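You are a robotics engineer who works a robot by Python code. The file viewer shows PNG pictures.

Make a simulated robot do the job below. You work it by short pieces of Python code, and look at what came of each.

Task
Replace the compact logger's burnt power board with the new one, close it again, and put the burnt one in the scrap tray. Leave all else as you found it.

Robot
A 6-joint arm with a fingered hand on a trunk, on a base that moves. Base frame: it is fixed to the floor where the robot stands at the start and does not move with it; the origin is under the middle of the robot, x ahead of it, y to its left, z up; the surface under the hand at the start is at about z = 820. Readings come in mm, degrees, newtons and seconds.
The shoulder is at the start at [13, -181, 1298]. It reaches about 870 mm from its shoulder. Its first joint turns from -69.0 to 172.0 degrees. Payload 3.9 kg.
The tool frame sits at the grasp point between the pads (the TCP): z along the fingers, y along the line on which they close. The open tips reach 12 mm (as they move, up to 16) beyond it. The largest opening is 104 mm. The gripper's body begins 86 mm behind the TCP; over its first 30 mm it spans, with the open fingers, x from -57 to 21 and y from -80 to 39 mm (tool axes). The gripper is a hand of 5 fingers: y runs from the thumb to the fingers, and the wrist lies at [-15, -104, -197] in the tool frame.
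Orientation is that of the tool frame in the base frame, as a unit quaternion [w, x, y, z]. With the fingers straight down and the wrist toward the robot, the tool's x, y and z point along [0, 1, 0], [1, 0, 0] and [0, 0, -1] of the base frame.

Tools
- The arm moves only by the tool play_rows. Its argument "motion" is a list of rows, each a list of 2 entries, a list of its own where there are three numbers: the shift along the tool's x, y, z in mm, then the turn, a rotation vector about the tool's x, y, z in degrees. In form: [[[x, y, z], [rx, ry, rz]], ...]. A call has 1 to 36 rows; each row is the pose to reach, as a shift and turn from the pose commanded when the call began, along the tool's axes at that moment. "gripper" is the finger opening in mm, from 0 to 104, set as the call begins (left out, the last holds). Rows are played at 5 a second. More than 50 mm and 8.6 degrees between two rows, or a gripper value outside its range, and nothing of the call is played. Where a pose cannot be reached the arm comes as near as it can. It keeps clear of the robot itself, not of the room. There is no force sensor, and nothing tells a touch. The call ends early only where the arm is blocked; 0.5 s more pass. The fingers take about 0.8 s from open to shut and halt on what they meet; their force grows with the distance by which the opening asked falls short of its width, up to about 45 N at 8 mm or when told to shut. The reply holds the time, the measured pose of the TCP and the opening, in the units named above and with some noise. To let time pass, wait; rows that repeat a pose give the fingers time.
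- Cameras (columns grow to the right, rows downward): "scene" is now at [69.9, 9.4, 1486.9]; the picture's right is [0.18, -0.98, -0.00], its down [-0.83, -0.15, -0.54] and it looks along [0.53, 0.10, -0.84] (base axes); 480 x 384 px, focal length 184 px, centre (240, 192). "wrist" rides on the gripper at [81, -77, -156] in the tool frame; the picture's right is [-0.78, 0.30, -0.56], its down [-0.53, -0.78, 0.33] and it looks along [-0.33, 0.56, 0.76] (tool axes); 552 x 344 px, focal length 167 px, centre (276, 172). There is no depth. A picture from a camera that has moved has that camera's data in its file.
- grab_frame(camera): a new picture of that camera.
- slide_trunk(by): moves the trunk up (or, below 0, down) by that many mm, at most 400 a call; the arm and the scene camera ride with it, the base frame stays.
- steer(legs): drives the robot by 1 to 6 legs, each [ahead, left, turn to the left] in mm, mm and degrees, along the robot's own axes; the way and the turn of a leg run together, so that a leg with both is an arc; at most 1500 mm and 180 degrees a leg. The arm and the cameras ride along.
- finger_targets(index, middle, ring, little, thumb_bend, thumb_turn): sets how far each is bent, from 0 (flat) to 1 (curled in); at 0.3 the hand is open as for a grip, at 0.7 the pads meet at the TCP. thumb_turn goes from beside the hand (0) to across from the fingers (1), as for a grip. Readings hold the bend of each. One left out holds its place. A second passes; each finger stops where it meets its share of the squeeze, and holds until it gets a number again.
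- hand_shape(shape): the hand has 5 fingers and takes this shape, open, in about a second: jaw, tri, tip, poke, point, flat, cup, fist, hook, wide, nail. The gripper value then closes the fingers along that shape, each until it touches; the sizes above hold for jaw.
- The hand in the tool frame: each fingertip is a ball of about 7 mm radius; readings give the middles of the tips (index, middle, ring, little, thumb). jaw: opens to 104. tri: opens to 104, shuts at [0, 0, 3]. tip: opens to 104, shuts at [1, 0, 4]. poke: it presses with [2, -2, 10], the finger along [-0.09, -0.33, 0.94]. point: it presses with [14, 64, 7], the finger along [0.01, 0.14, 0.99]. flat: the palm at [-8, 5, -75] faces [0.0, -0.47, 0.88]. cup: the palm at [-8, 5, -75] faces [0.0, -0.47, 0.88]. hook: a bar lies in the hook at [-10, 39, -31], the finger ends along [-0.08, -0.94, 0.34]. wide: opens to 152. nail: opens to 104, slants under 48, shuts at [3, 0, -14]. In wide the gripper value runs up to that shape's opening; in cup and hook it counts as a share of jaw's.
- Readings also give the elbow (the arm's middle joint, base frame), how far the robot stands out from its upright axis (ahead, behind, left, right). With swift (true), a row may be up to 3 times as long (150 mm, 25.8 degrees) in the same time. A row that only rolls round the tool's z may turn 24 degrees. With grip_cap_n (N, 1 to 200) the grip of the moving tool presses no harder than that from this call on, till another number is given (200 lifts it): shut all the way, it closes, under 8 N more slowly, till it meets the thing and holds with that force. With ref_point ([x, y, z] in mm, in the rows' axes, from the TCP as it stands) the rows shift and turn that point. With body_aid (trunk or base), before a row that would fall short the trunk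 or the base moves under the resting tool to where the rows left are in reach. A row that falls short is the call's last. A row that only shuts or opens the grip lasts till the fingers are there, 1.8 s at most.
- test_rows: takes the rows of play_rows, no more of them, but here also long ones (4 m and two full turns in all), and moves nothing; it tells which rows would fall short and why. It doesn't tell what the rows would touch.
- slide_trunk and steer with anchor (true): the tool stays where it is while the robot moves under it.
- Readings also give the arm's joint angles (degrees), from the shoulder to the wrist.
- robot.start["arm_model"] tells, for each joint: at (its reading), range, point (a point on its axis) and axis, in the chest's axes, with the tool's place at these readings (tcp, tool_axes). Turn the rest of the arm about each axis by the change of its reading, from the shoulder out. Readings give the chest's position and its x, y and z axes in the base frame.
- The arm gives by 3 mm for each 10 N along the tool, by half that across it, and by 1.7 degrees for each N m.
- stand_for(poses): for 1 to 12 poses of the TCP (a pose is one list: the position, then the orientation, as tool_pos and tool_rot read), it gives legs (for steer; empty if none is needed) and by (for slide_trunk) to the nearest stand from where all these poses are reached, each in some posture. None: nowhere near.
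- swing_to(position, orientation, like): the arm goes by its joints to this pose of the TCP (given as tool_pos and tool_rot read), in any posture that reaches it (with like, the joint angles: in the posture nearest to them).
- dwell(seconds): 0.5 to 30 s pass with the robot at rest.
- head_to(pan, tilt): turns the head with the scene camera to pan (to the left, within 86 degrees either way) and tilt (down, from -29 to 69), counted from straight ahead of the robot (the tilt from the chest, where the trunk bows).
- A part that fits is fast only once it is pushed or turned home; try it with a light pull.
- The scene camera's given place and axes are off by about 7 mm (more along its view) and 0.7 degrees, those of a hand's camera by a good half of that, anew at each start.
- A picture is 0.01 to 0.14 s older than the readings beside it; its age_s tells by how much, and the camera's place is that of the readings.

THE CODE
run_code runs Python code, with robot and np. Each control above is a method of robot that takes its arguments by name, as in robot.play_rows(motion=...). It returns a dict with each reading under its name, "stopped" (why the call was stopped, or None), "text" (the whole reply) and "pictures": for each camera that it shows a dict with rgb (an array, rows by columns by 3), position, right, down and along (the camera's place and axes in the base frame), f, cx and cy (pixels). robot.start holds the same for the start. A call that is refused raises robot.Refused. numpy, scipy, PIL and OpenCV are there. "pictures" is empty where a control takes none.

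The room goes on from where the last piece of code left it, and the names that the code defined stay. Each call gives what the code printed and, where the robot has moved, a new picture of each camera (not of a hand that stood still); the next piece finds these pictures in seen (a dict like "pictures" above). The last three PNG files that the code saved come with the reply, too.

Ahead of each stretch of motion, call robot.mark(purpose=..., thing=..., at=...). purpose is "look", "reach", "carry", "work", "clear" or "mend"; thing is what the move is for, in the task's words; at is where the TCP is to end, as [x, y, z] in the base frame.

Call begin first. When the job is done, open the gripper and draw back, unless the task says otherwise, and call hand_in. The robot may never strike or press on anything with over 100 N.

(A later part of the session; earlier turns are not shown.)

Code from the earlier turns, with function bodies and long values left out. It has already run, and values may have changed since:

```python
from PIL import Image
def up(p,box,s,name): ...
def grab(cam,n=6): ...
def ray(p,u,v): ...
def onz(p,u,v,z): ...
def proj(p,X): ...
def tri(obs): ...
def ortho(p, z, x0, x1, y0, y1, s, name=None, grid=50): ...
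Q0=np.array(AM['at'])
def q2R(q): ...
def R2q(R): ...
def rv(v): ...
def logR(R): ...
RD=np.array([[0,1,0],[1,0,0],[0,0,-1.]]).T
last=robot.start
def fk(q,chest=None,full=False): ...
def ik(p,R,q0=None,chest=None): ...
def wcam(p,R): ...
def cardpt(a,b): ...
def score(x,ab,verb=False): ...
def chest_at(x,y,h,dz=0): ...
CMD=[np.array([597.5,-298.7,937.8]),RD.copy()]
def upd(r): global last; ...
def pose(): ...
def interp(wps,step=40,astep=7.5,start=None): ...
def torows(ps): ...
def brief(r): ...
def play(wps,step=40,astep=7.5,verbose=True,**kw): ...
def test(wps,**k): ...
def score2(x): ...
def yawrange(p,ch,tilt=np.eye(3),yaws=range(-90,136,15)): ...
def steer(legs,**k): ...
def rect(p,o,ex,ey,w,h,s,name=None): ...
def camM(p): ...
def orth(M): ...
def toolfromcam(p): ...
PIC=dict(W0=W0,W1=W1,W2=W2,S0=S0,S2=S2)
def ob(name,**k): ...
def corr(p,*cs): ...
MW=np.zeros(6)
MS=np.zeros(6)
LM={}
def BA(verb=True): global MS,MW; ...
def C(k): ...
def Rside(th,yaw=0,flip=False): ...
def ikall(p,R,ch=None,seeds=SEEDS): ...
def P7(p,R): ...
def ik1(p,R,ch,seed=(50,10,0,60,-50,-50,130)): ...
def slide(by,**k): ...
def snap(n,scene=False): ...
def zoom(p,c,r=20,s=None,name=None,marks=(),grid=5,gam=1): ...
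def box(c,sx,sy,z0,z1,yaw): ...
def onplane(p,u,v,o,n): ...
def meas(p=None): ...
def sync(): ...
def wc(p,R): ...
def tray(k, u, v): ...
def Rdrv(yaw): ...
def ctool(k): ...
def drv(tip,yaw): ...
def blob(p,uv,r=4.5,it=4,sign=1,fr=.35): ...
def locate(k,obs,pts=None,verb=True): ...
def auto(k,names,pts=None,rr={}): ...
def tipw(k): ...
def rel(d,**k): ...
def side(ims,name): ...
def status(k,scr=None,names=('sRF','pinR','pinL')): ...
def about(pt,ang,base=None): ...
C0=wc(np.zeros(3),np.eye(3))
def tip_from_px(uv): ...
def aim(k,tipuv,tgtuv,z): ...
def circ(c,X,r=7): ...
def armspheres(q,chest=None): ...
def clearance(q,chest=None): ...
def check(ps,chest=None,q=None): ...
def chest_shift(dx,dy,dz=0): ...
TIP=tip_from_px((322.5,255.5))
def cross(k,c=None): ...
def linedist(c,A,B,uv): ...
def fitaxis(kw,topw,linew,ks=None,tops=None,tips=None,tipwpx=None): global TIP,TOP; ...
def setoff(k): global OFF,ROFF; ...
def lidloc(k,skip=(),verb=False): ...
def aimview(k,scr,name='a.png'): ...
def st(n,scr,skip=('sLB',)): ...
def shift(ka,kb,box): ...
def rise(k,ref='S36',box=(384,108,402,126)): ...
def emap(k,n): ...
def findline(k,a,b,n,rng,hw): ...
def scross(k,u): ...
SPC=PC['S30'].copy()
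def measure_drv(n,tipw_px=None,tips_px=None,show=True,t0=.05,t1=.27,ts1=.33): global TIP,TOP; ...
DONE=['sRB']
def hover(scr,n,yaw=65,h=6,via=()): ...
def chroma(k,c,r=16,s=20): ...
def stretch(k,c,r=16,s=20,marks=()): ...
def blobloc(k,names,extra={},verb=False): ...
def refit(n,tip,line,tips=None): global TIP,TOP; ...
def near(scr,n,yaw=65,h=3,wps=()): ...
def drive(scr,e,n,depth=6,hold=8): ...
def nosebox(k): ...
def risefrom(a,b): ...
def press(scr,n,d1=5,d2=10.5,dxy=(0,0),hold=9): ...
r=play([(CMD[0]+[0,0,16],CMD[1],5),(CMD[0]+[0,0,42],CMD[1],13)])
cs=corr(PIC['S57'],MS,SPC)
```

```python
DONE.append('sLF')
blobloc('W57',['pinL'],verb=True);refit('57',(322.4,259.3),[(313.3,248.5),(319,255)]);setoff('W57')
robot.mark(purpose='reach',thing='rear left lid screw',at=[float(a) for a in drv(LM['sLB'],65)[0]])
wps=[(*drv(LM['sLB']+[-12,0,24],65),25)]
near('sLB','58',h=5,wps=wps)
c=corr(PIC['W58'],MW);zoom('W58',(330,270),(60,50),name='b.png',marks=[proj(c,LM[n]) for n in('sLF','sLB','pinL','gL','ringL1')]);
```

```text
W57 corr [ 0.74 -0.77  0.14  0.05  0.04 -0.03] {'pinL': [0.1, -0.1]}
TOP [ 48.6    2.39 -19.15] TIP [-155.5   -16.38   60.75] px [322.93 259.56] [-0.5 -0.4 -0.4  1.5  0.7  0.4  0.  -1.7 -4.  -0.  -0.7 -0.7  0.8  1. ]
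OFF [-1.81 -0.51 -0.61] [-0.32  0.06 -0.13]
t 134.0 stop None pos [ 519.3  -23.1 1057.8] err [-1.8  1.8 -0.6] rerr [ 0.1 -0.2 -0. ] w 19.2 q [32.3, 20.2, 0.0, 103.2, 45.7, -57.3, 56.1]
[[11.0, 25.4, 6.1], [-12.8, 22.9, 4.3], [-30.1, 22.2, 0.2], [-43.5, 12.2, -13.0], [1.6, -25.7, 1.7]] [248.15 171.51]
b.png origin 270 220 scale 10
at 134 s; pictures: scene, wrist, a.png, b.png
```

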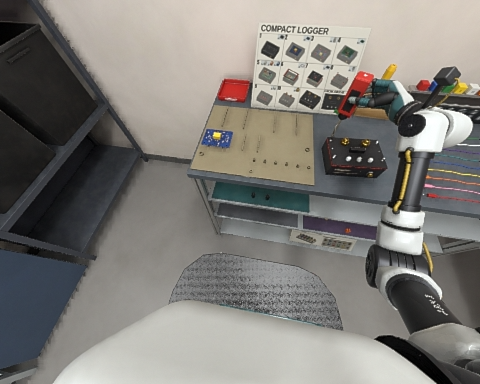

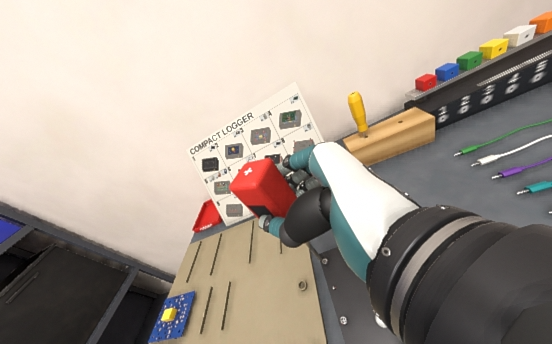

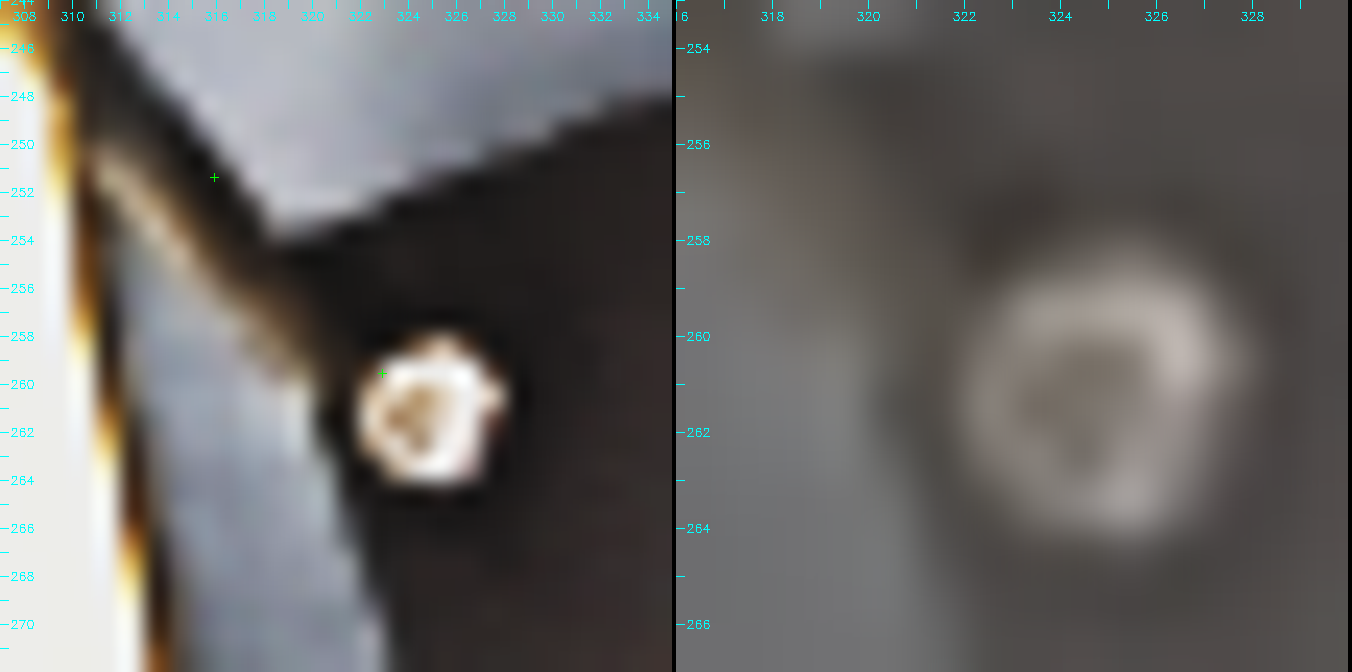

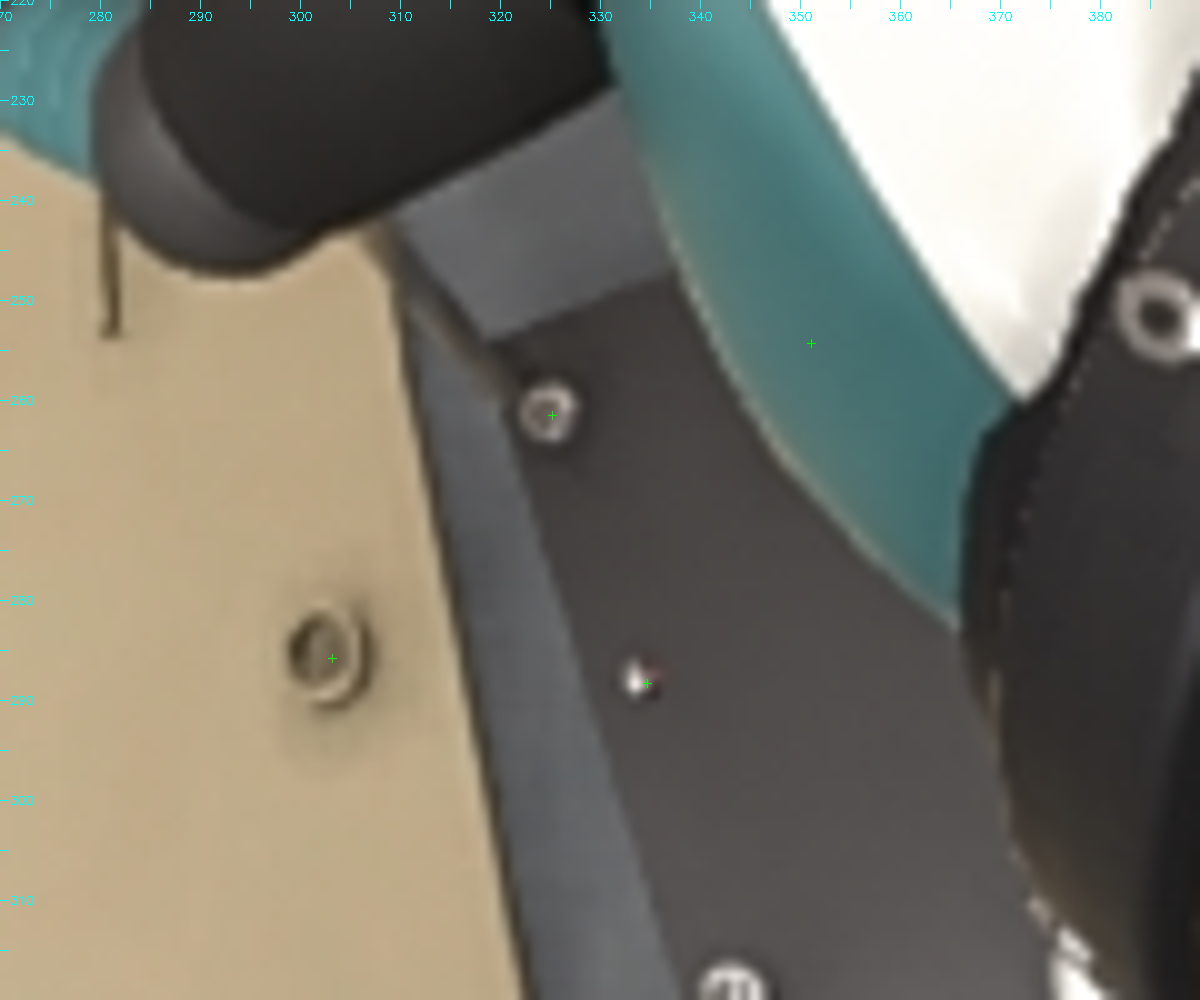

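```python
blobloc('W58',['pinL'],dict(sLB=(324.7,261.3),ringL1=(302.3,285.3)),verb=True);refit('58',(322.4,261.8),[(314.1,252),(318.4,257)]);print(tipw('W58')-LM['sLB']);setoff('W58')
near('sLB','59',h=3)
```

```text
W58 corr [ 0.92  0.1  -0.39 -0.05  0.05 -0.07] {'sLB': [-0.3, -0.1], 'ringL1': [0.2, 0.2], 'pinL': [0.1, -0.0]}
TOP [ 49.     3.9  -18.26] TIP [-155.01  -20.07   61.28] px [322.18 261.75] [ 0.2 -0.2 -0.3 -0.6 -0.2  0.3 -0.3  1.4  1.   0.1  0.5  0.3 -0.4  1.6]
[-1.94  2.9   4.5 ]
OFF [-1.53 -0.57 -1.06] [-0.05 -0.22 -0.1 ]
t 134.7 stop None pos [ 518.7  -24.9 1057.2] err [-1.5  0.7  0.2] rerr [-0.   0.4  0. ] w 19.2 q [32.0, 20.3, 0.0, 103.5, 45.4, -57.0, 55.3]
[[11.0, 25.4, 6.1], [-12.8, 22.9, 4.3], [-30.1, 22.2, 0.2], [-43.0, 12.9, -11.9], [1.6, -25.7, 1.7]] [247.88 171.37]
at 135 s; pictures: scene, wrist, a.png
```

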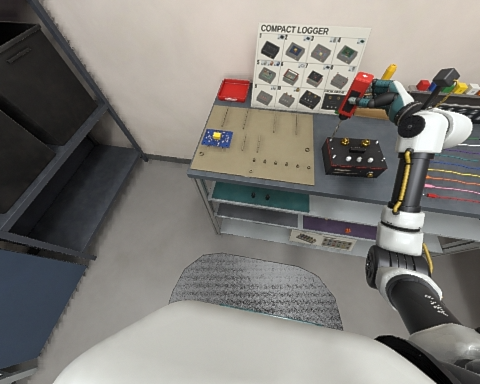

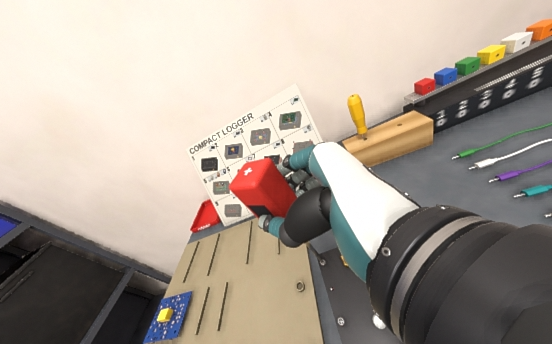

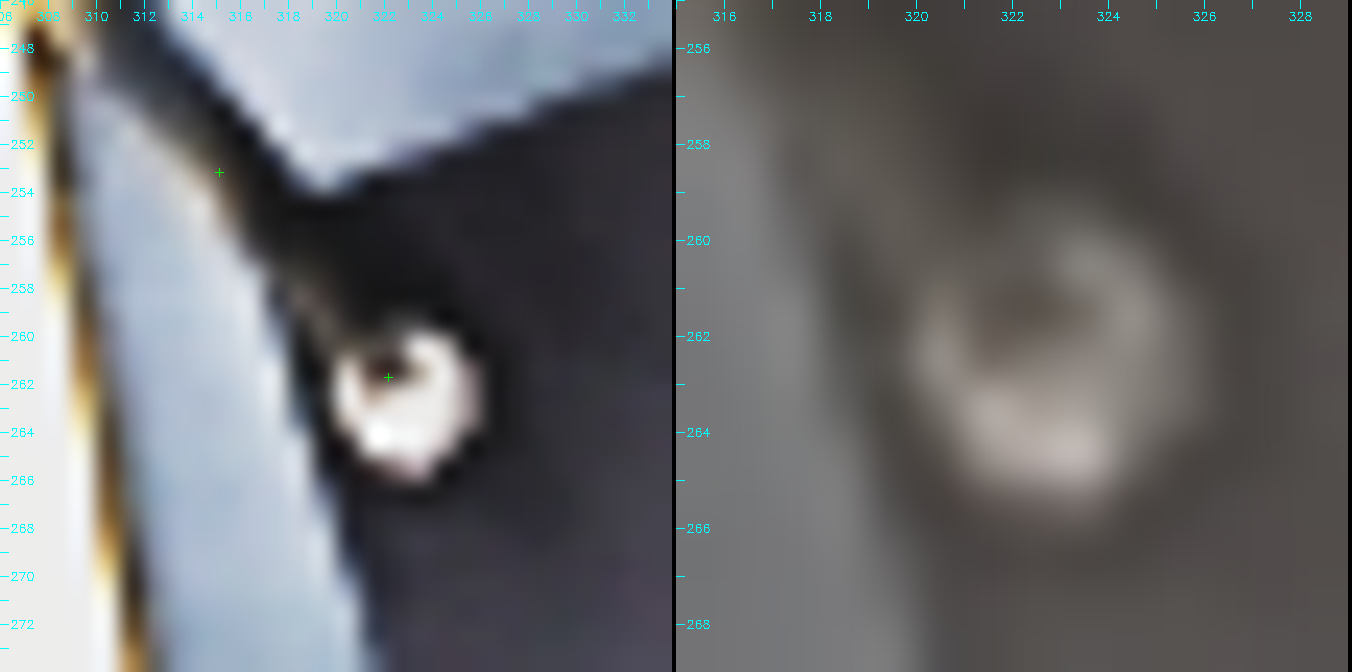

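```python
press('sLB','60',d1=5,d2=10)
```

```text
t 137.8 stop None pos [ 518.3  -23.  1051. ] err [-1.9  2.6  4. ] rerr [ 0.1 -0.5  0. ] w 19.6 q [31.3, 20.1, 0.0, 102.8, 46.0, -55.3, 54.0]
[[11.5, 24.4, 6.7], [-12.4, 23.4, 5.7], [-30.1, 22.2, 0.2], [-43.0, 12.9, -11.9], [2.6, -26.3, 2.0]] [247.97 171.27] [247.03 170.39] rise -0.2
at 138 s; pictures: scene, wrist, a.png
```

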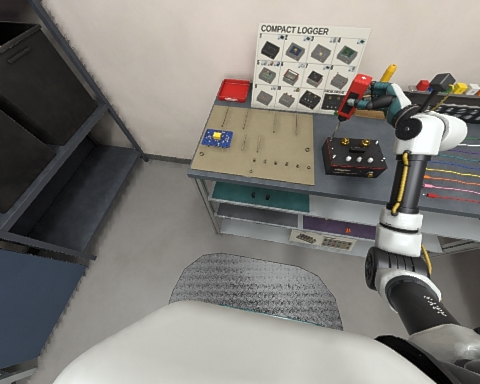

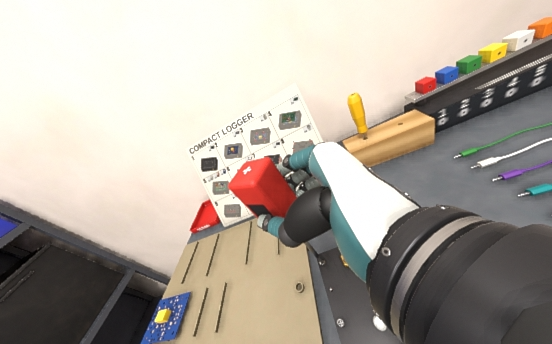

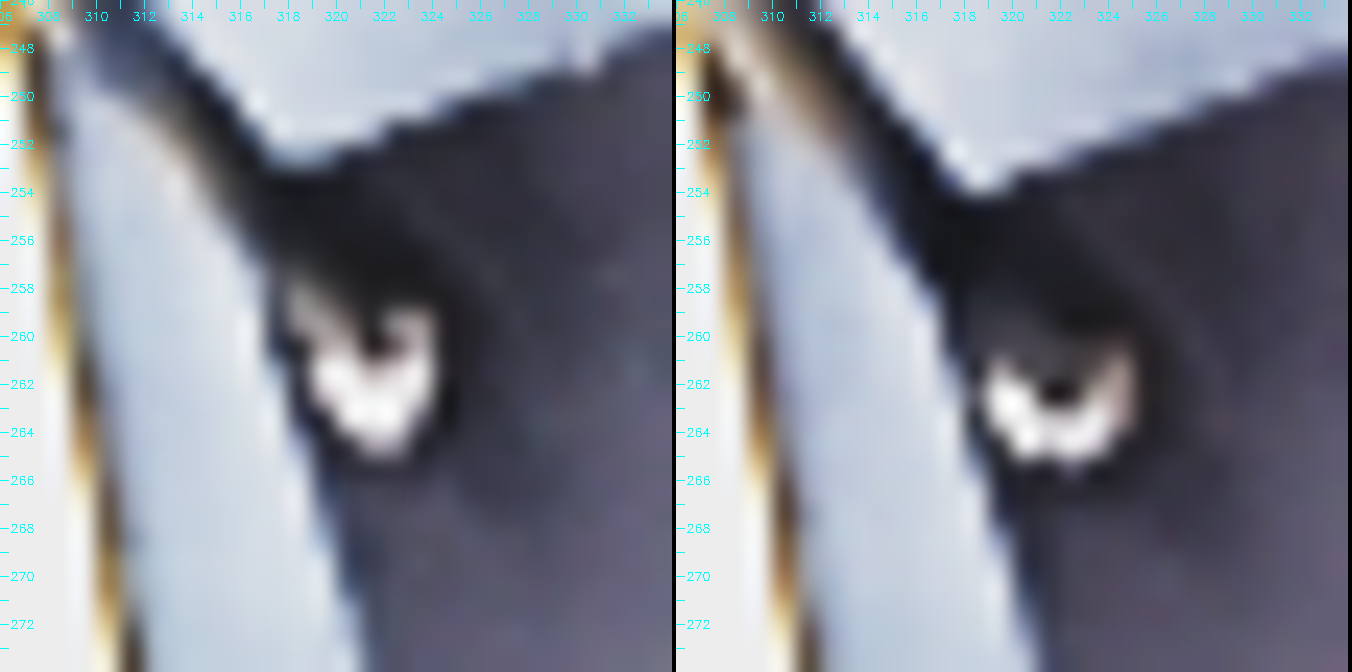

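```python
r=play([(CMD[0]+[0,0,-.5],CMD[1])]*6);snap('61',True);print(risefrom('S60a','S61'),cross('W61'),r['fingertips'])
```

```text
t 143.6 stop None pos [ 519.   -24.3 1052.9] err [-1.2  1.3  6.4] rerr [-0.  -0.6 -0.1] w 19.6 q [31.5, 20.2, 0.0, 102.9, 46.0, -55.4, 54.2]
2.0 [246.8  170.25] [[11.5, 24.4, 6.7], [-12.4, 23.4, 5.7], [-29.0, 21.4, 1.0], [-43.7, 10.8, -13.5], [2.6, -26.3, 2.0]]
at 144 s; pictures: scene, wrist
```

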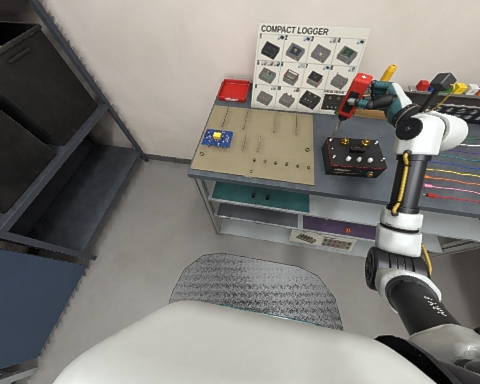

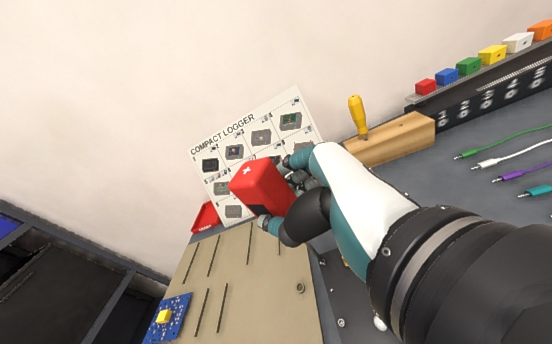

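```python
snap('62',True);print(risefrom('S60a','S62'),risefrom('S61','S62'))
robot.mark(purpose='clear',thing='rear left lid screw',at=[float(a) for a in CMD[0]+[0,0,50]])
r=play([(CMD[0]+[0,0,18],CMD[1],5),(CMD[0]+[0,0,50],CMD[1],16)]);snap('63',True);print(r['fingertips'],cross('W63'))
c=corr(PIC['W63'],MW);cs=corr(PIC['S63'],MS,SPC)
side([stretch('W63',proj(C0,TIP)+[0,4],18,18,marks=[proj(C0,TIP)]),zoom('S63',proj(cs,LM['sLB']+[0,0,15]),(14,14),s=23,grid=1,marks=[proj(cs,LM['sLB']),proj(cs,LM['sLB']+[0,0,6])])],'a.png')
side([zoom(k,(355,155),(36,24),s=9) for k in('S29','S63')],'b.png')
```

```text
1.9 -0.1
t 150.8 stop None pos [ 518.6  -24.8 1096.8] err [-1.6  0.8  0.3] rerr [ 0.   0.1 -0.2] w 19.6 q [35.9, 20.9, 0.0, 105.1, 44.7, -61.4, 58.6]
[[11.5, 25.0, 5.2], [-12.8, 22.8, 4.9], [-30.2, 22.6, -0.3], [-44.1, 11.9, -11.8], [0.4, -26.5, 1.5]] [248.   172.22]
at 151 s; pictures: scene, wrist, a.png, b.png
```

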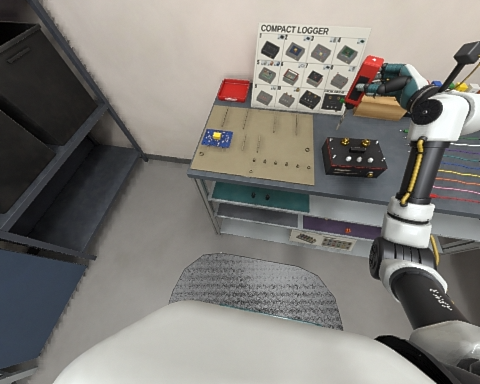

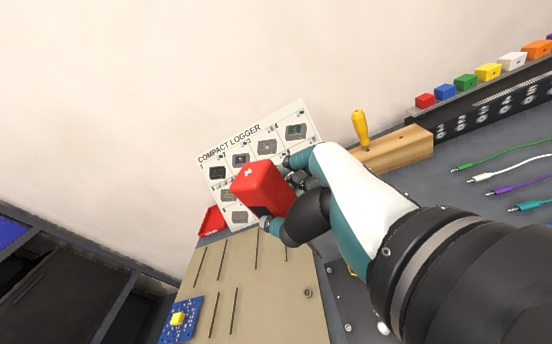

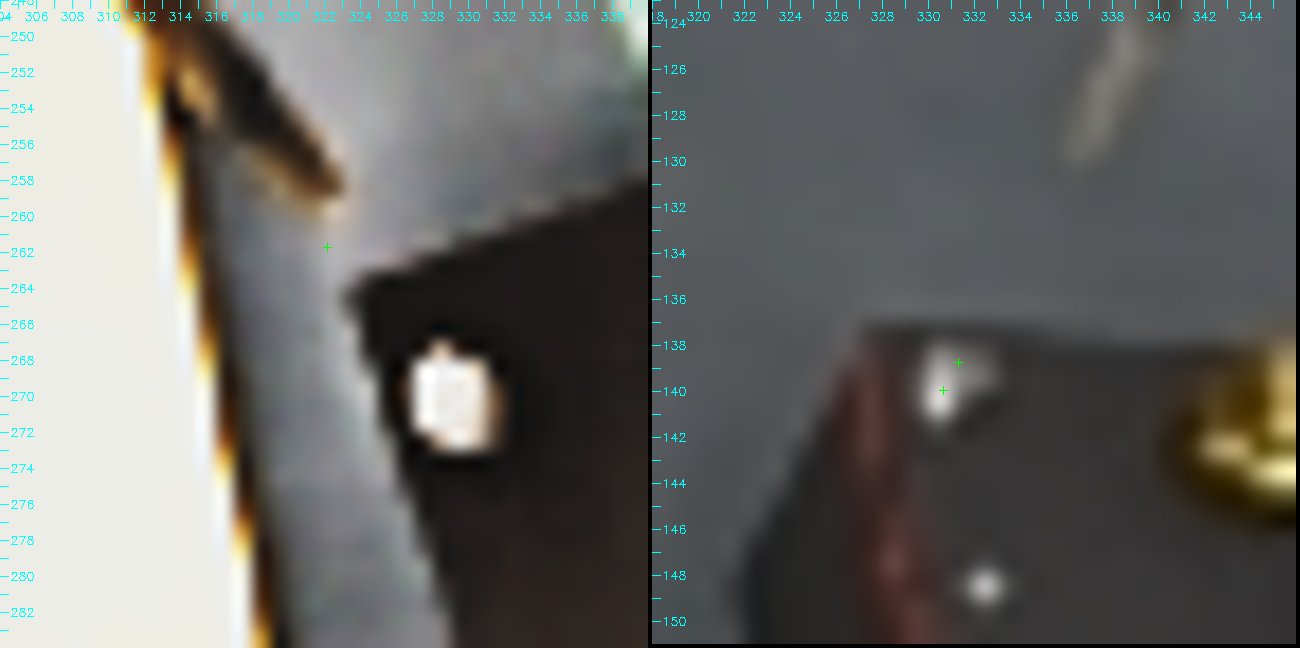

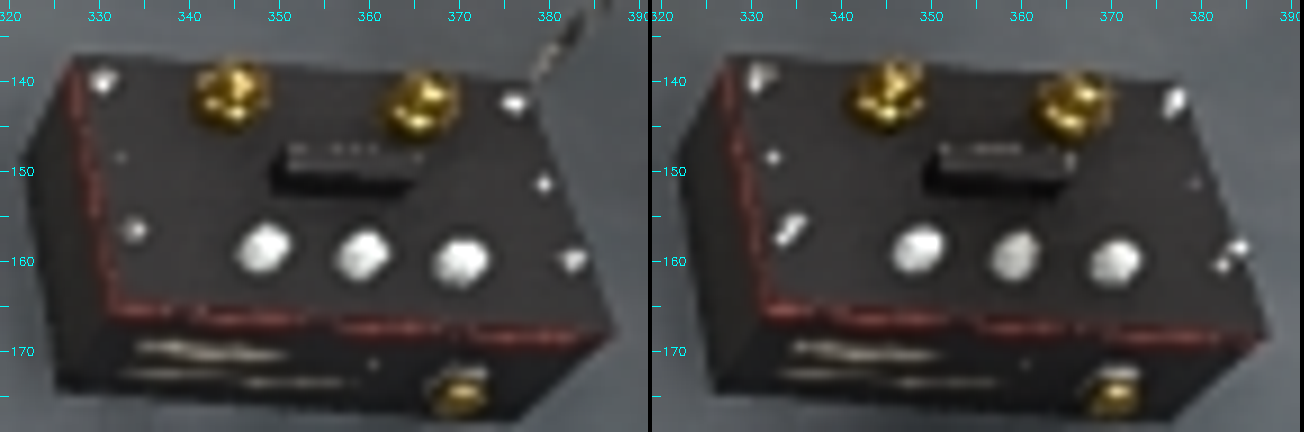

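```python
DONE.append('sLB')
blobloc('W63',['pinL'],dict(ringL1=blob(PIC['W63'],proj(corr(PIC['W63'],MW),LM['ringL1']),r=4,sign=-1)));refit('63',(322.6,259.6),[(316,252),(319.7,256.2)]);setoff('W63')
robot.mark(purpose='carry',thing='red power screwdriver to its block',at=[790,-307,989])
tgt=drv(LM['rHole2']+[-128,100,36],-3)
wps=[drv([590,-120,935],32),tgt]
print(check(interp(wps)))
r=play(wps,step=35,astep=6.5)
steer([[128,-100,0]])
snap('64',True);print(cross('W64'),last['fingertips'])
c=corr(PIC['W64'],MW)
Image.fromarray(stretch('W64',(321,257),22,22,marks=[proj(c,LM['rHole2']),proj(C0,TIP)])).save('a.png')
```

```text
TOP [ 48.87   3.04 -18.42] TIP [-155.39  -16.49   61.57] px [322.51 259.57] [ 0.1 -0.2 -0.4 -0.3 -0.1  0.2 -0.2  0.5  0.5 -0.  -0.3 -0.1 -0.2  1.5]
OFF [-1.16 -1.01 -1.51] [-0.23  0.09 -0.08]
(0.0, 29.3, [62, 6, 44, -53, -46, 130], (115, 'logger', 4))
t 153.7 stop None pos [ 660.9 -203.2 1094.2] err [-1.9  1.3 -0. ] rerr [-0.2 -0.   0.2] w 19.5 q [60.9, 6.0, 0.0, 46.4, -52.7, -47.0, 128.6]
None [-0.3, 90.9, -0.1] [791.5, -304.2, 1094.9] [0.05, 0.825, 0.005, 0.563] [811.0, 286.0, 284.0, 452.0] [-9.8, 85.6, 1204.6]
[247.98 171.53] [[11.5, 25.0, 5.2], [-12.8, 22.8, 4.9], [-29.3, 21.9, 0.5], [-42.6, 10.3, -13.1], [0.9, -25.4, 1.9]]
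at 156 s; pictures: scene, wrist, a.png
```

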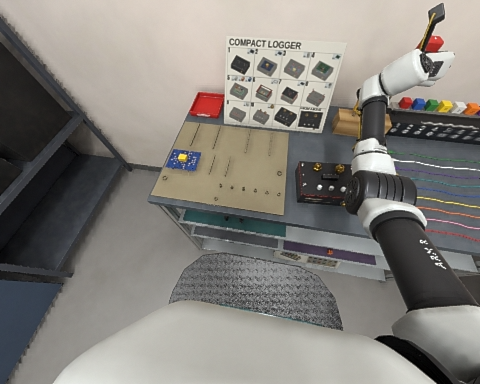

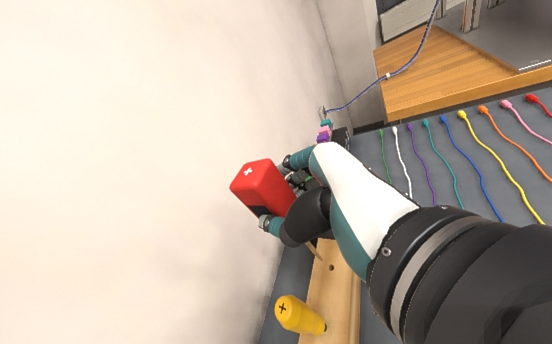

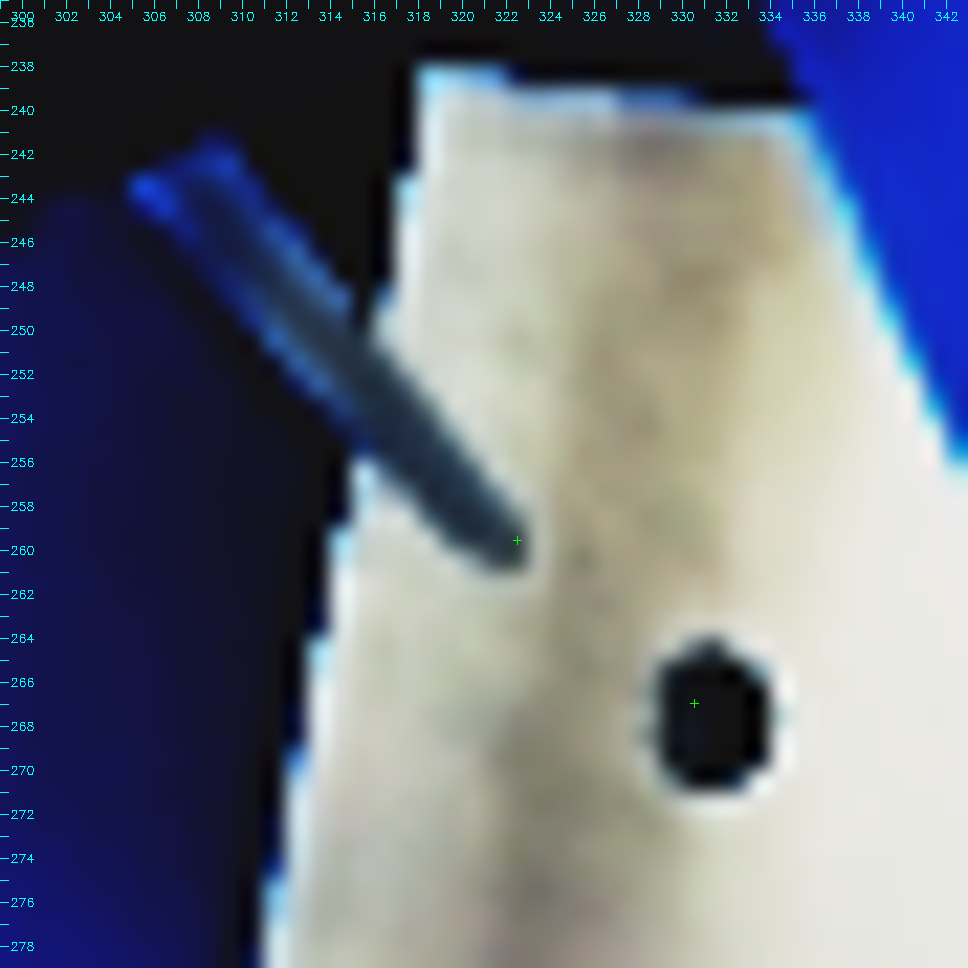

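```python
d=aim('W64',(322.4,260.5),(331.4,267.7),888.8);print(d)
p0,R0=CMD[0].copy(),CMD[1].copy()
q=p0+[d[0],d[1],d[2]]
r=play([(q+[0,0,10],R0,18),(q+[0,0,-10],R0,10),(q+[0,0,-45],R0,18),(q+[0,0,-63],R0,7)])
snap('65');print(cross('W65'),r['fingertips'])
```

```text
[ -3.87  -1.85 -36.38]
t 158.4 stop None pos [ 787.3 -307.   993.8] err [-0.5 -1.1 -1. ] rerr [-0.2  0.   0.1] w 20.5 q [54.9, 7.1, 0.0, 37.3, -65.2, -38.9, 147.0]
[248.12 171.16] [[8.2, 25.0, 6.2], [-12.5, 23.1, 5.1], [-28.4, 21.9, 0.2], [-42.6, 10.3, -13.1], [1.7, -26.5, 2.6]]
at 158 s; pictures: scene, wrist
```

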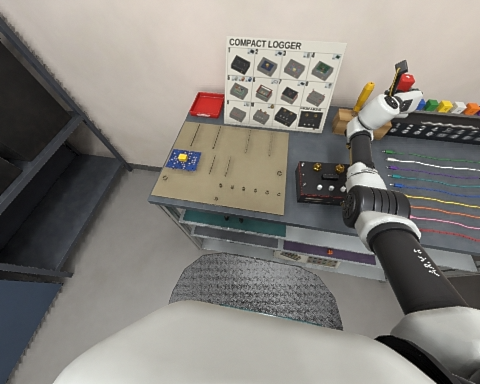

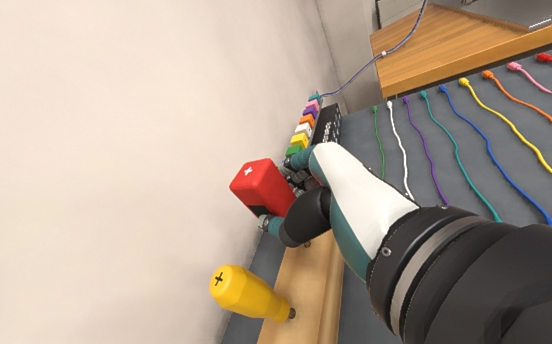

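```python
def ol(k,z,x0=400,x1=565,y0=-215,y1=-5,s=6,name=None,grid=20,gam=1):
    p=dict(C(k))
    if gam!=1: p['rgb']=(255*(p['rgb']/255.)**gam).astype(np.uint8)
    return ortho(p,z,x0,x1,y0,y1,s,name,grid)
for nm,o in dict(hFL=[('W30',(277.6,312.8)),('W11',(282.3,320)),('W45',(268.3,262))],hFR=[('W30',(303.3,304.8)),('W11',(307.5,308.8)),('W45',(289.5,254.2))],hBL=[('W30',(276,304.3)),('W11',(280.2,310.8)),('W45',(267.2,256.3)),('W3',(82.5,330.5))],hBR=[('W30',(301.8,296)),('W11',(305.3,300.3)),('W3',(141,339))]).items():
    print(nm,tri([(C(k),*u) for k,u in o]))
ol('W45',881,name='a.png',gam=.7);ol('W30',881,name='b.png',gam=.7);
```

```text
hFL (array([466.09, -88.64, 901.19]), [array([ 0.2, -0. ]), array([ 0.2, -0.2]), array([-0.4,  0.1])])
hFR (array([ 470.55, -134.21,  897.68]), [array([ 0.1, -0.2]), array([0.2, 0.1]), array([-0.2,  0.1])])
hBL (array([478.68, -85.74, 899.71]), [array([ 0.3, -0.5]), array([0.1, 0.1]), array([-0.1,  0. ]), array([-1.2,  0.6])])
hBR (array([ 482.98, -132.67,  895.21]), [array([-0. , -0.2]), array([ 0.1, -0. ]), array([-0.5,  0.3])])
at 158 s; pictures: a.png, b.png
```

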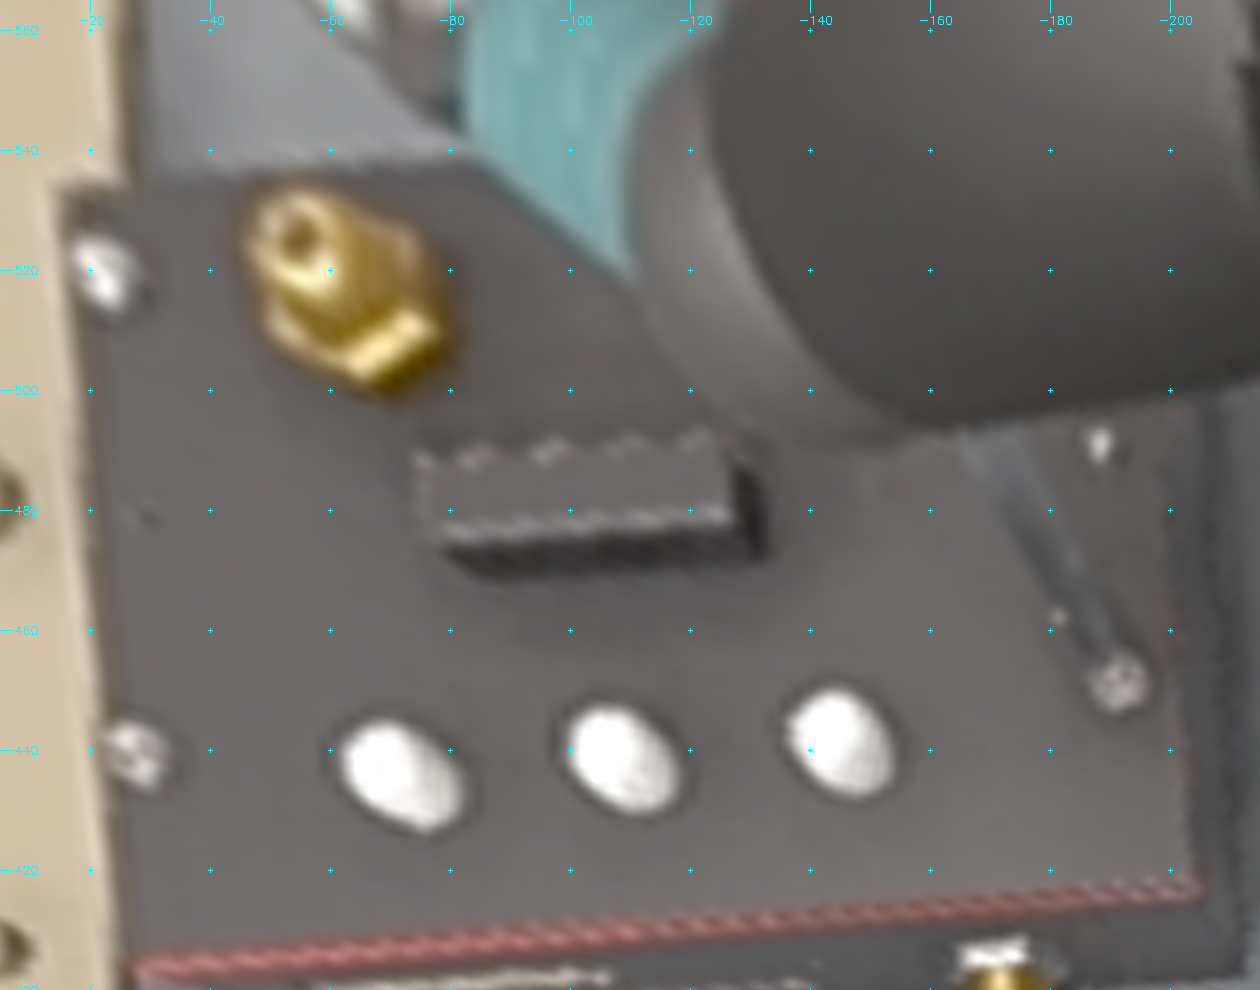

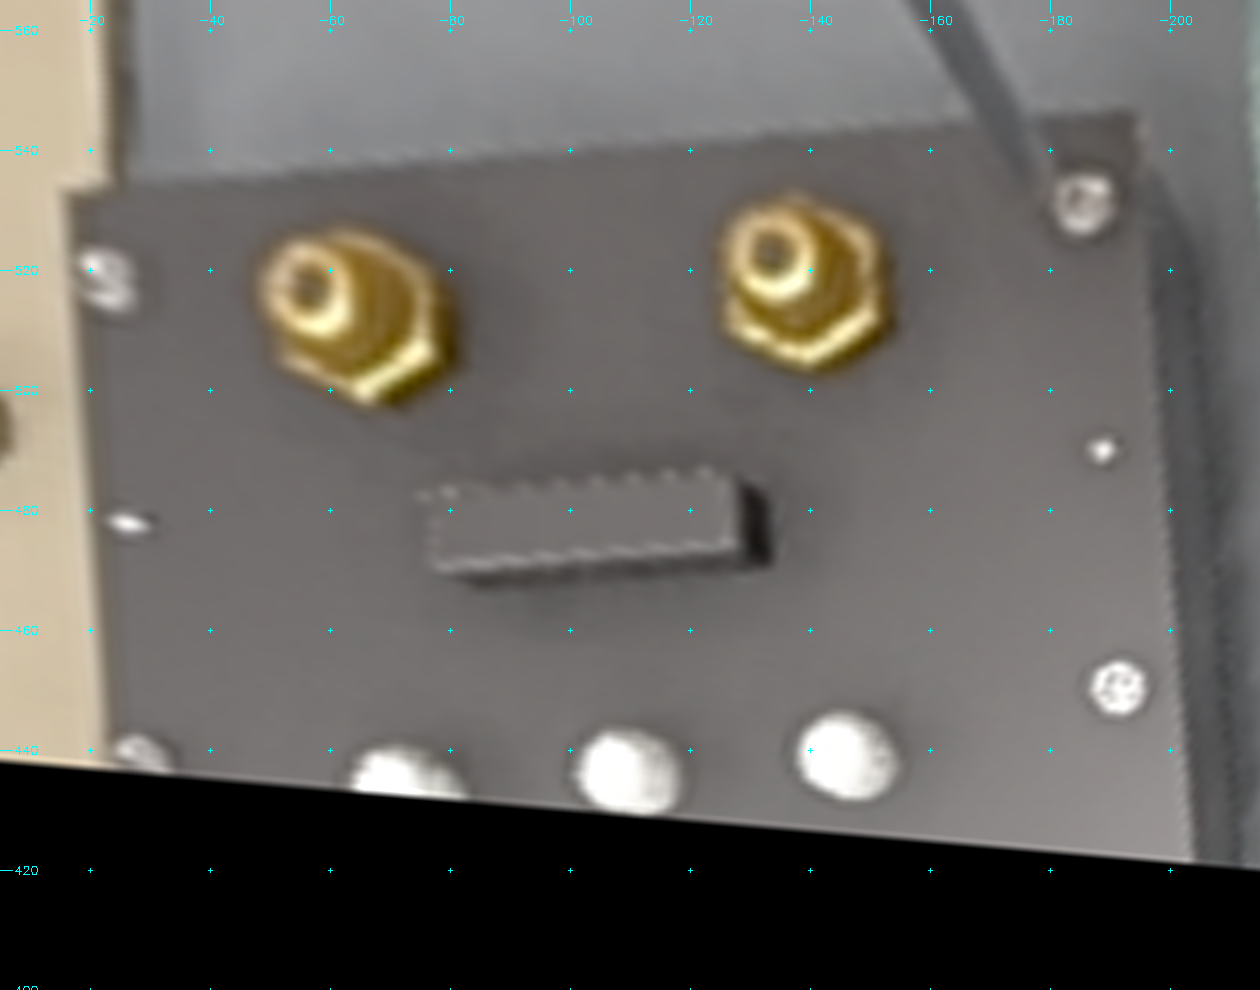

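```python
robot.mark(purpose='clear',thing='red power screwdriver',at=[715,-300,1030])
p0,R0=CMD[0].copy(),CMD[1].copy()
r=play([(p0,R0),(p0,R0),(np.array([745,-304,1008.]),Rside(62,-1),25),(np.array([690,-290,1040.]),Rside(50,12),35)],gripper=68)
snap('66',True)
def Ry(yaw): return rv([0,0,yaw])@RD
def reachtab(ch,pts):
    for n,(p,yaws) in pts.items(): print('  ',n,[(y,)+check([(np.array(p,float),Ry(y))],ch,Q0) for y in yaws])
PT=dict(log=((476,-110,850),(4,)),logup=((476,-110,960),(4,)),lid=((660,128,850),(0,)),lidup=((660,128,930),(0,)),brd=((500,130,845),(0,)),brd2=((514,262,845),(0,)))
for d in((0,210,0),(0,210,90),(-30,280,0),(-30,280,90)):
    print(d);reachtab(chest_shift(*d[:2]) if d[2]==0 else chest_at(d[0],90+d[1],0),PT)
```

```text
t 161.1 stop None pos [ 689.5 -289.8 1041.7] err [-0.5  0.2  1.7] rerr [ 0.  -0.2  0.2] w 67.0 q [45.1, 10.9, 0.0, 84.3, -17.7, -72.9, 89.1]
(0, 210, 0)
   log [(4, 0.0, 34.9, [5, 47, 109, 42, -69, 11], (17, 'logger', 13))]
   logup [(4, 0.0, 26.9, [11, 62, 117, 55, -75, 21], (127, 'logger', 13))]
   lid [(0, 0.0, 16.0, [43, -7, 70, -7, -73, 3], (85, 'bench', 0))]
   lidup [(0, 0.0, 15.5, [48, -7, 76, -8, -84, 2], (101, 'bench', 0))]
   brd [(0, 0.0, 9.5, [17, -13, 111, -12, -87, -5], (88, 'bench', 2))]
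   brd2 [(0, 53.3, 0.0, [23, -23, 98, -14, -85, -3], (82, 'bench', 13))]
(0, 210, 90)
   log [(4, 0.0, 49.1, [5, 34, 95, 36, -62, -1], (17, 'logger', 13))]
   logup [(4, 0.0, 36.0, [7, 46, 108, 43, -72, 10], (127, 'logger', 13))]
   lid [(0, 0.0, 17.1, [41, -6, 52, -7, -55, 4], (97, 'bench', 13))]
   lidup [(0, 0.0, 16.5, [42, -7, 65, -7, -69, 3], (161, 'card', 13))]
   brd [(0, 0.0, 12.6, [10, -10, 98, -10, -71, -1], (92, 'bench', 13))]
   brd2 [(0, 32.2, 0.0, [16, -23, 85, -18, -66, 1], (84, 'bench', 13))]
(-30, 280, 0)
   log [(4, 0.0, 48.5, [15, 49, 93, 50, -67, -2], (17, 'logger', 13))]
   logup [(4, 0.0, 38.7, [21, 58, 100, 58, -76, 5], (127, 'logger', 13))]
   lid [(0, 0.0, 24.5, [49, 2, 59, 2, -68, -1], (97, 'bench', 13))]
   lidup [(0, 0.0, 24.6, [54, 2, 66, 2, -80, -1], (127, 'bench', 0))]
   brd [(0, 0.0, 25.3, [21, 2, 106, 2, -87, 1], (90, 'bench', 3))]
   brd2 [(0, 0.0, 0.8, [24, -22, 98, -22, -81, -3], (92, 'bench', 13))]
(-30, 280, 90)
   log [(4, 0.0, 55.8, [16, 38, 78, 45, -59, -13], (17, 'logger', 13))]
   logup [(4, 0.0, 44.7, [17, 47, 91, 50, -70, -3], (127, 'logger', 13))]
   lid [(0, 0.0, 24.4, [51, 1, 34, 2, -47, -2], (97, 'bench', 13))]
   lidup [(0, 0.0, 24.5, [50, 2, 52, 2, -64, -1], (161, 'card', 13))]
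   brd [(0, 0.0, 25.0, [15, 2, 92, 2, -70, 0], (92, 'bench', 13))]
   brd2 [(0, 0.0, 5.0, [18, -18, 85, -19, -66, 2], (92, 'bench', 13))]
at 161 s; pictures: scene, wrist
```

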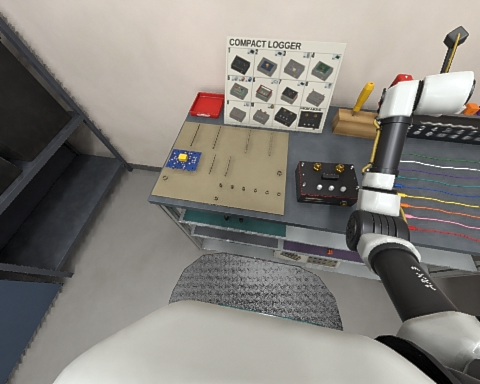

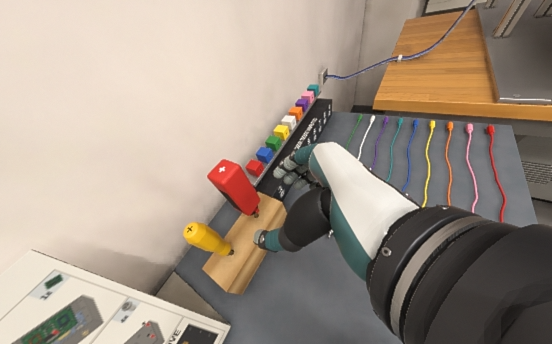

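```python
LYAW=4.2;LC=np.array([475.7,-110.,0])
robot.mark(purpose='reach',thing='lid of the compact logger',at=[476,-110,888])
steer([[-40,325,0]])
snap('67',True)
wp=[(np.array([470,-112,975.]),Ry(LYAW))]
print(check(interp(wp)),test(wp))
```

```text
None [-39.9, 411.1, 0.2] [650.1, 35.1, 1042.0] [-0.045, 0.901, 0.096, 0.422] [717.0, 286.0, 284.0, 459.0] [-52.4, 411.5, 1205.3]
(0.0, 37.9, [27, 60, 91, 62, -77, -3], (113, 'bench', 0)) every row is in reach
fingertips at the last pose, as now bent (base frame): [[511.0, -102.0, 971.0], [513.0, -120.0, 971.0], [513.0, -135.0, 975.0], [516.0, -151.0, 988.0], [429.0, -114.0, 972.0]]
at 164 s; pictures: scene, wrist
```

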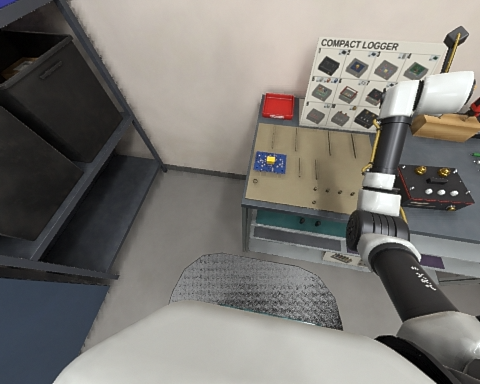

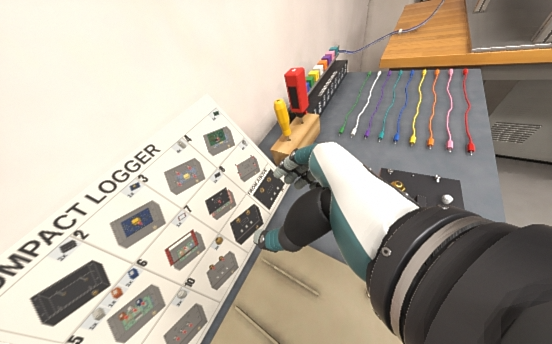

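```python
c=corr(PIC['W67'],MW)
br=LM['cardBR'];tr=LM['cardTR'];ey=(br-tr)/np.linalg.norm(br-tr);ex=np.array([0,-1.,0])
rect(c,tr-ex*425+ey*25,ex,ey,330,190,4.5,'a.png');
r=play(wp,step=35)
r=upd(robot.hand_shape(shape='tri'));print(r['fingertips'],r['bend'])
snap('68',True)
zoom('W68',(200,220),(170,124),name='b.png');
```

```text
t 167.1 stop None pos [ 469.4 -110.5  974.7] err [-0.6  1.5 -0.3] rerr [-0.1  0.1  0.3] w 67.0 q [26.4, 60.3, 0.0, 92.6, 62.1, -77.2, -1.8]
[[8.4, 57.4, 3.1], [-8.6, 59.7, 3.8], [-24.6, -6.9, -51.9], [-35.9, -9.5, -55.6], [0.0, -58.5, 2.1]] [0.31, 0.3, 0.93, 0.93, 0.3, 0.97]
b.png origin 30 96 scale 4
at 168 s; pictures: scene, wrist, a.png, b.png
```

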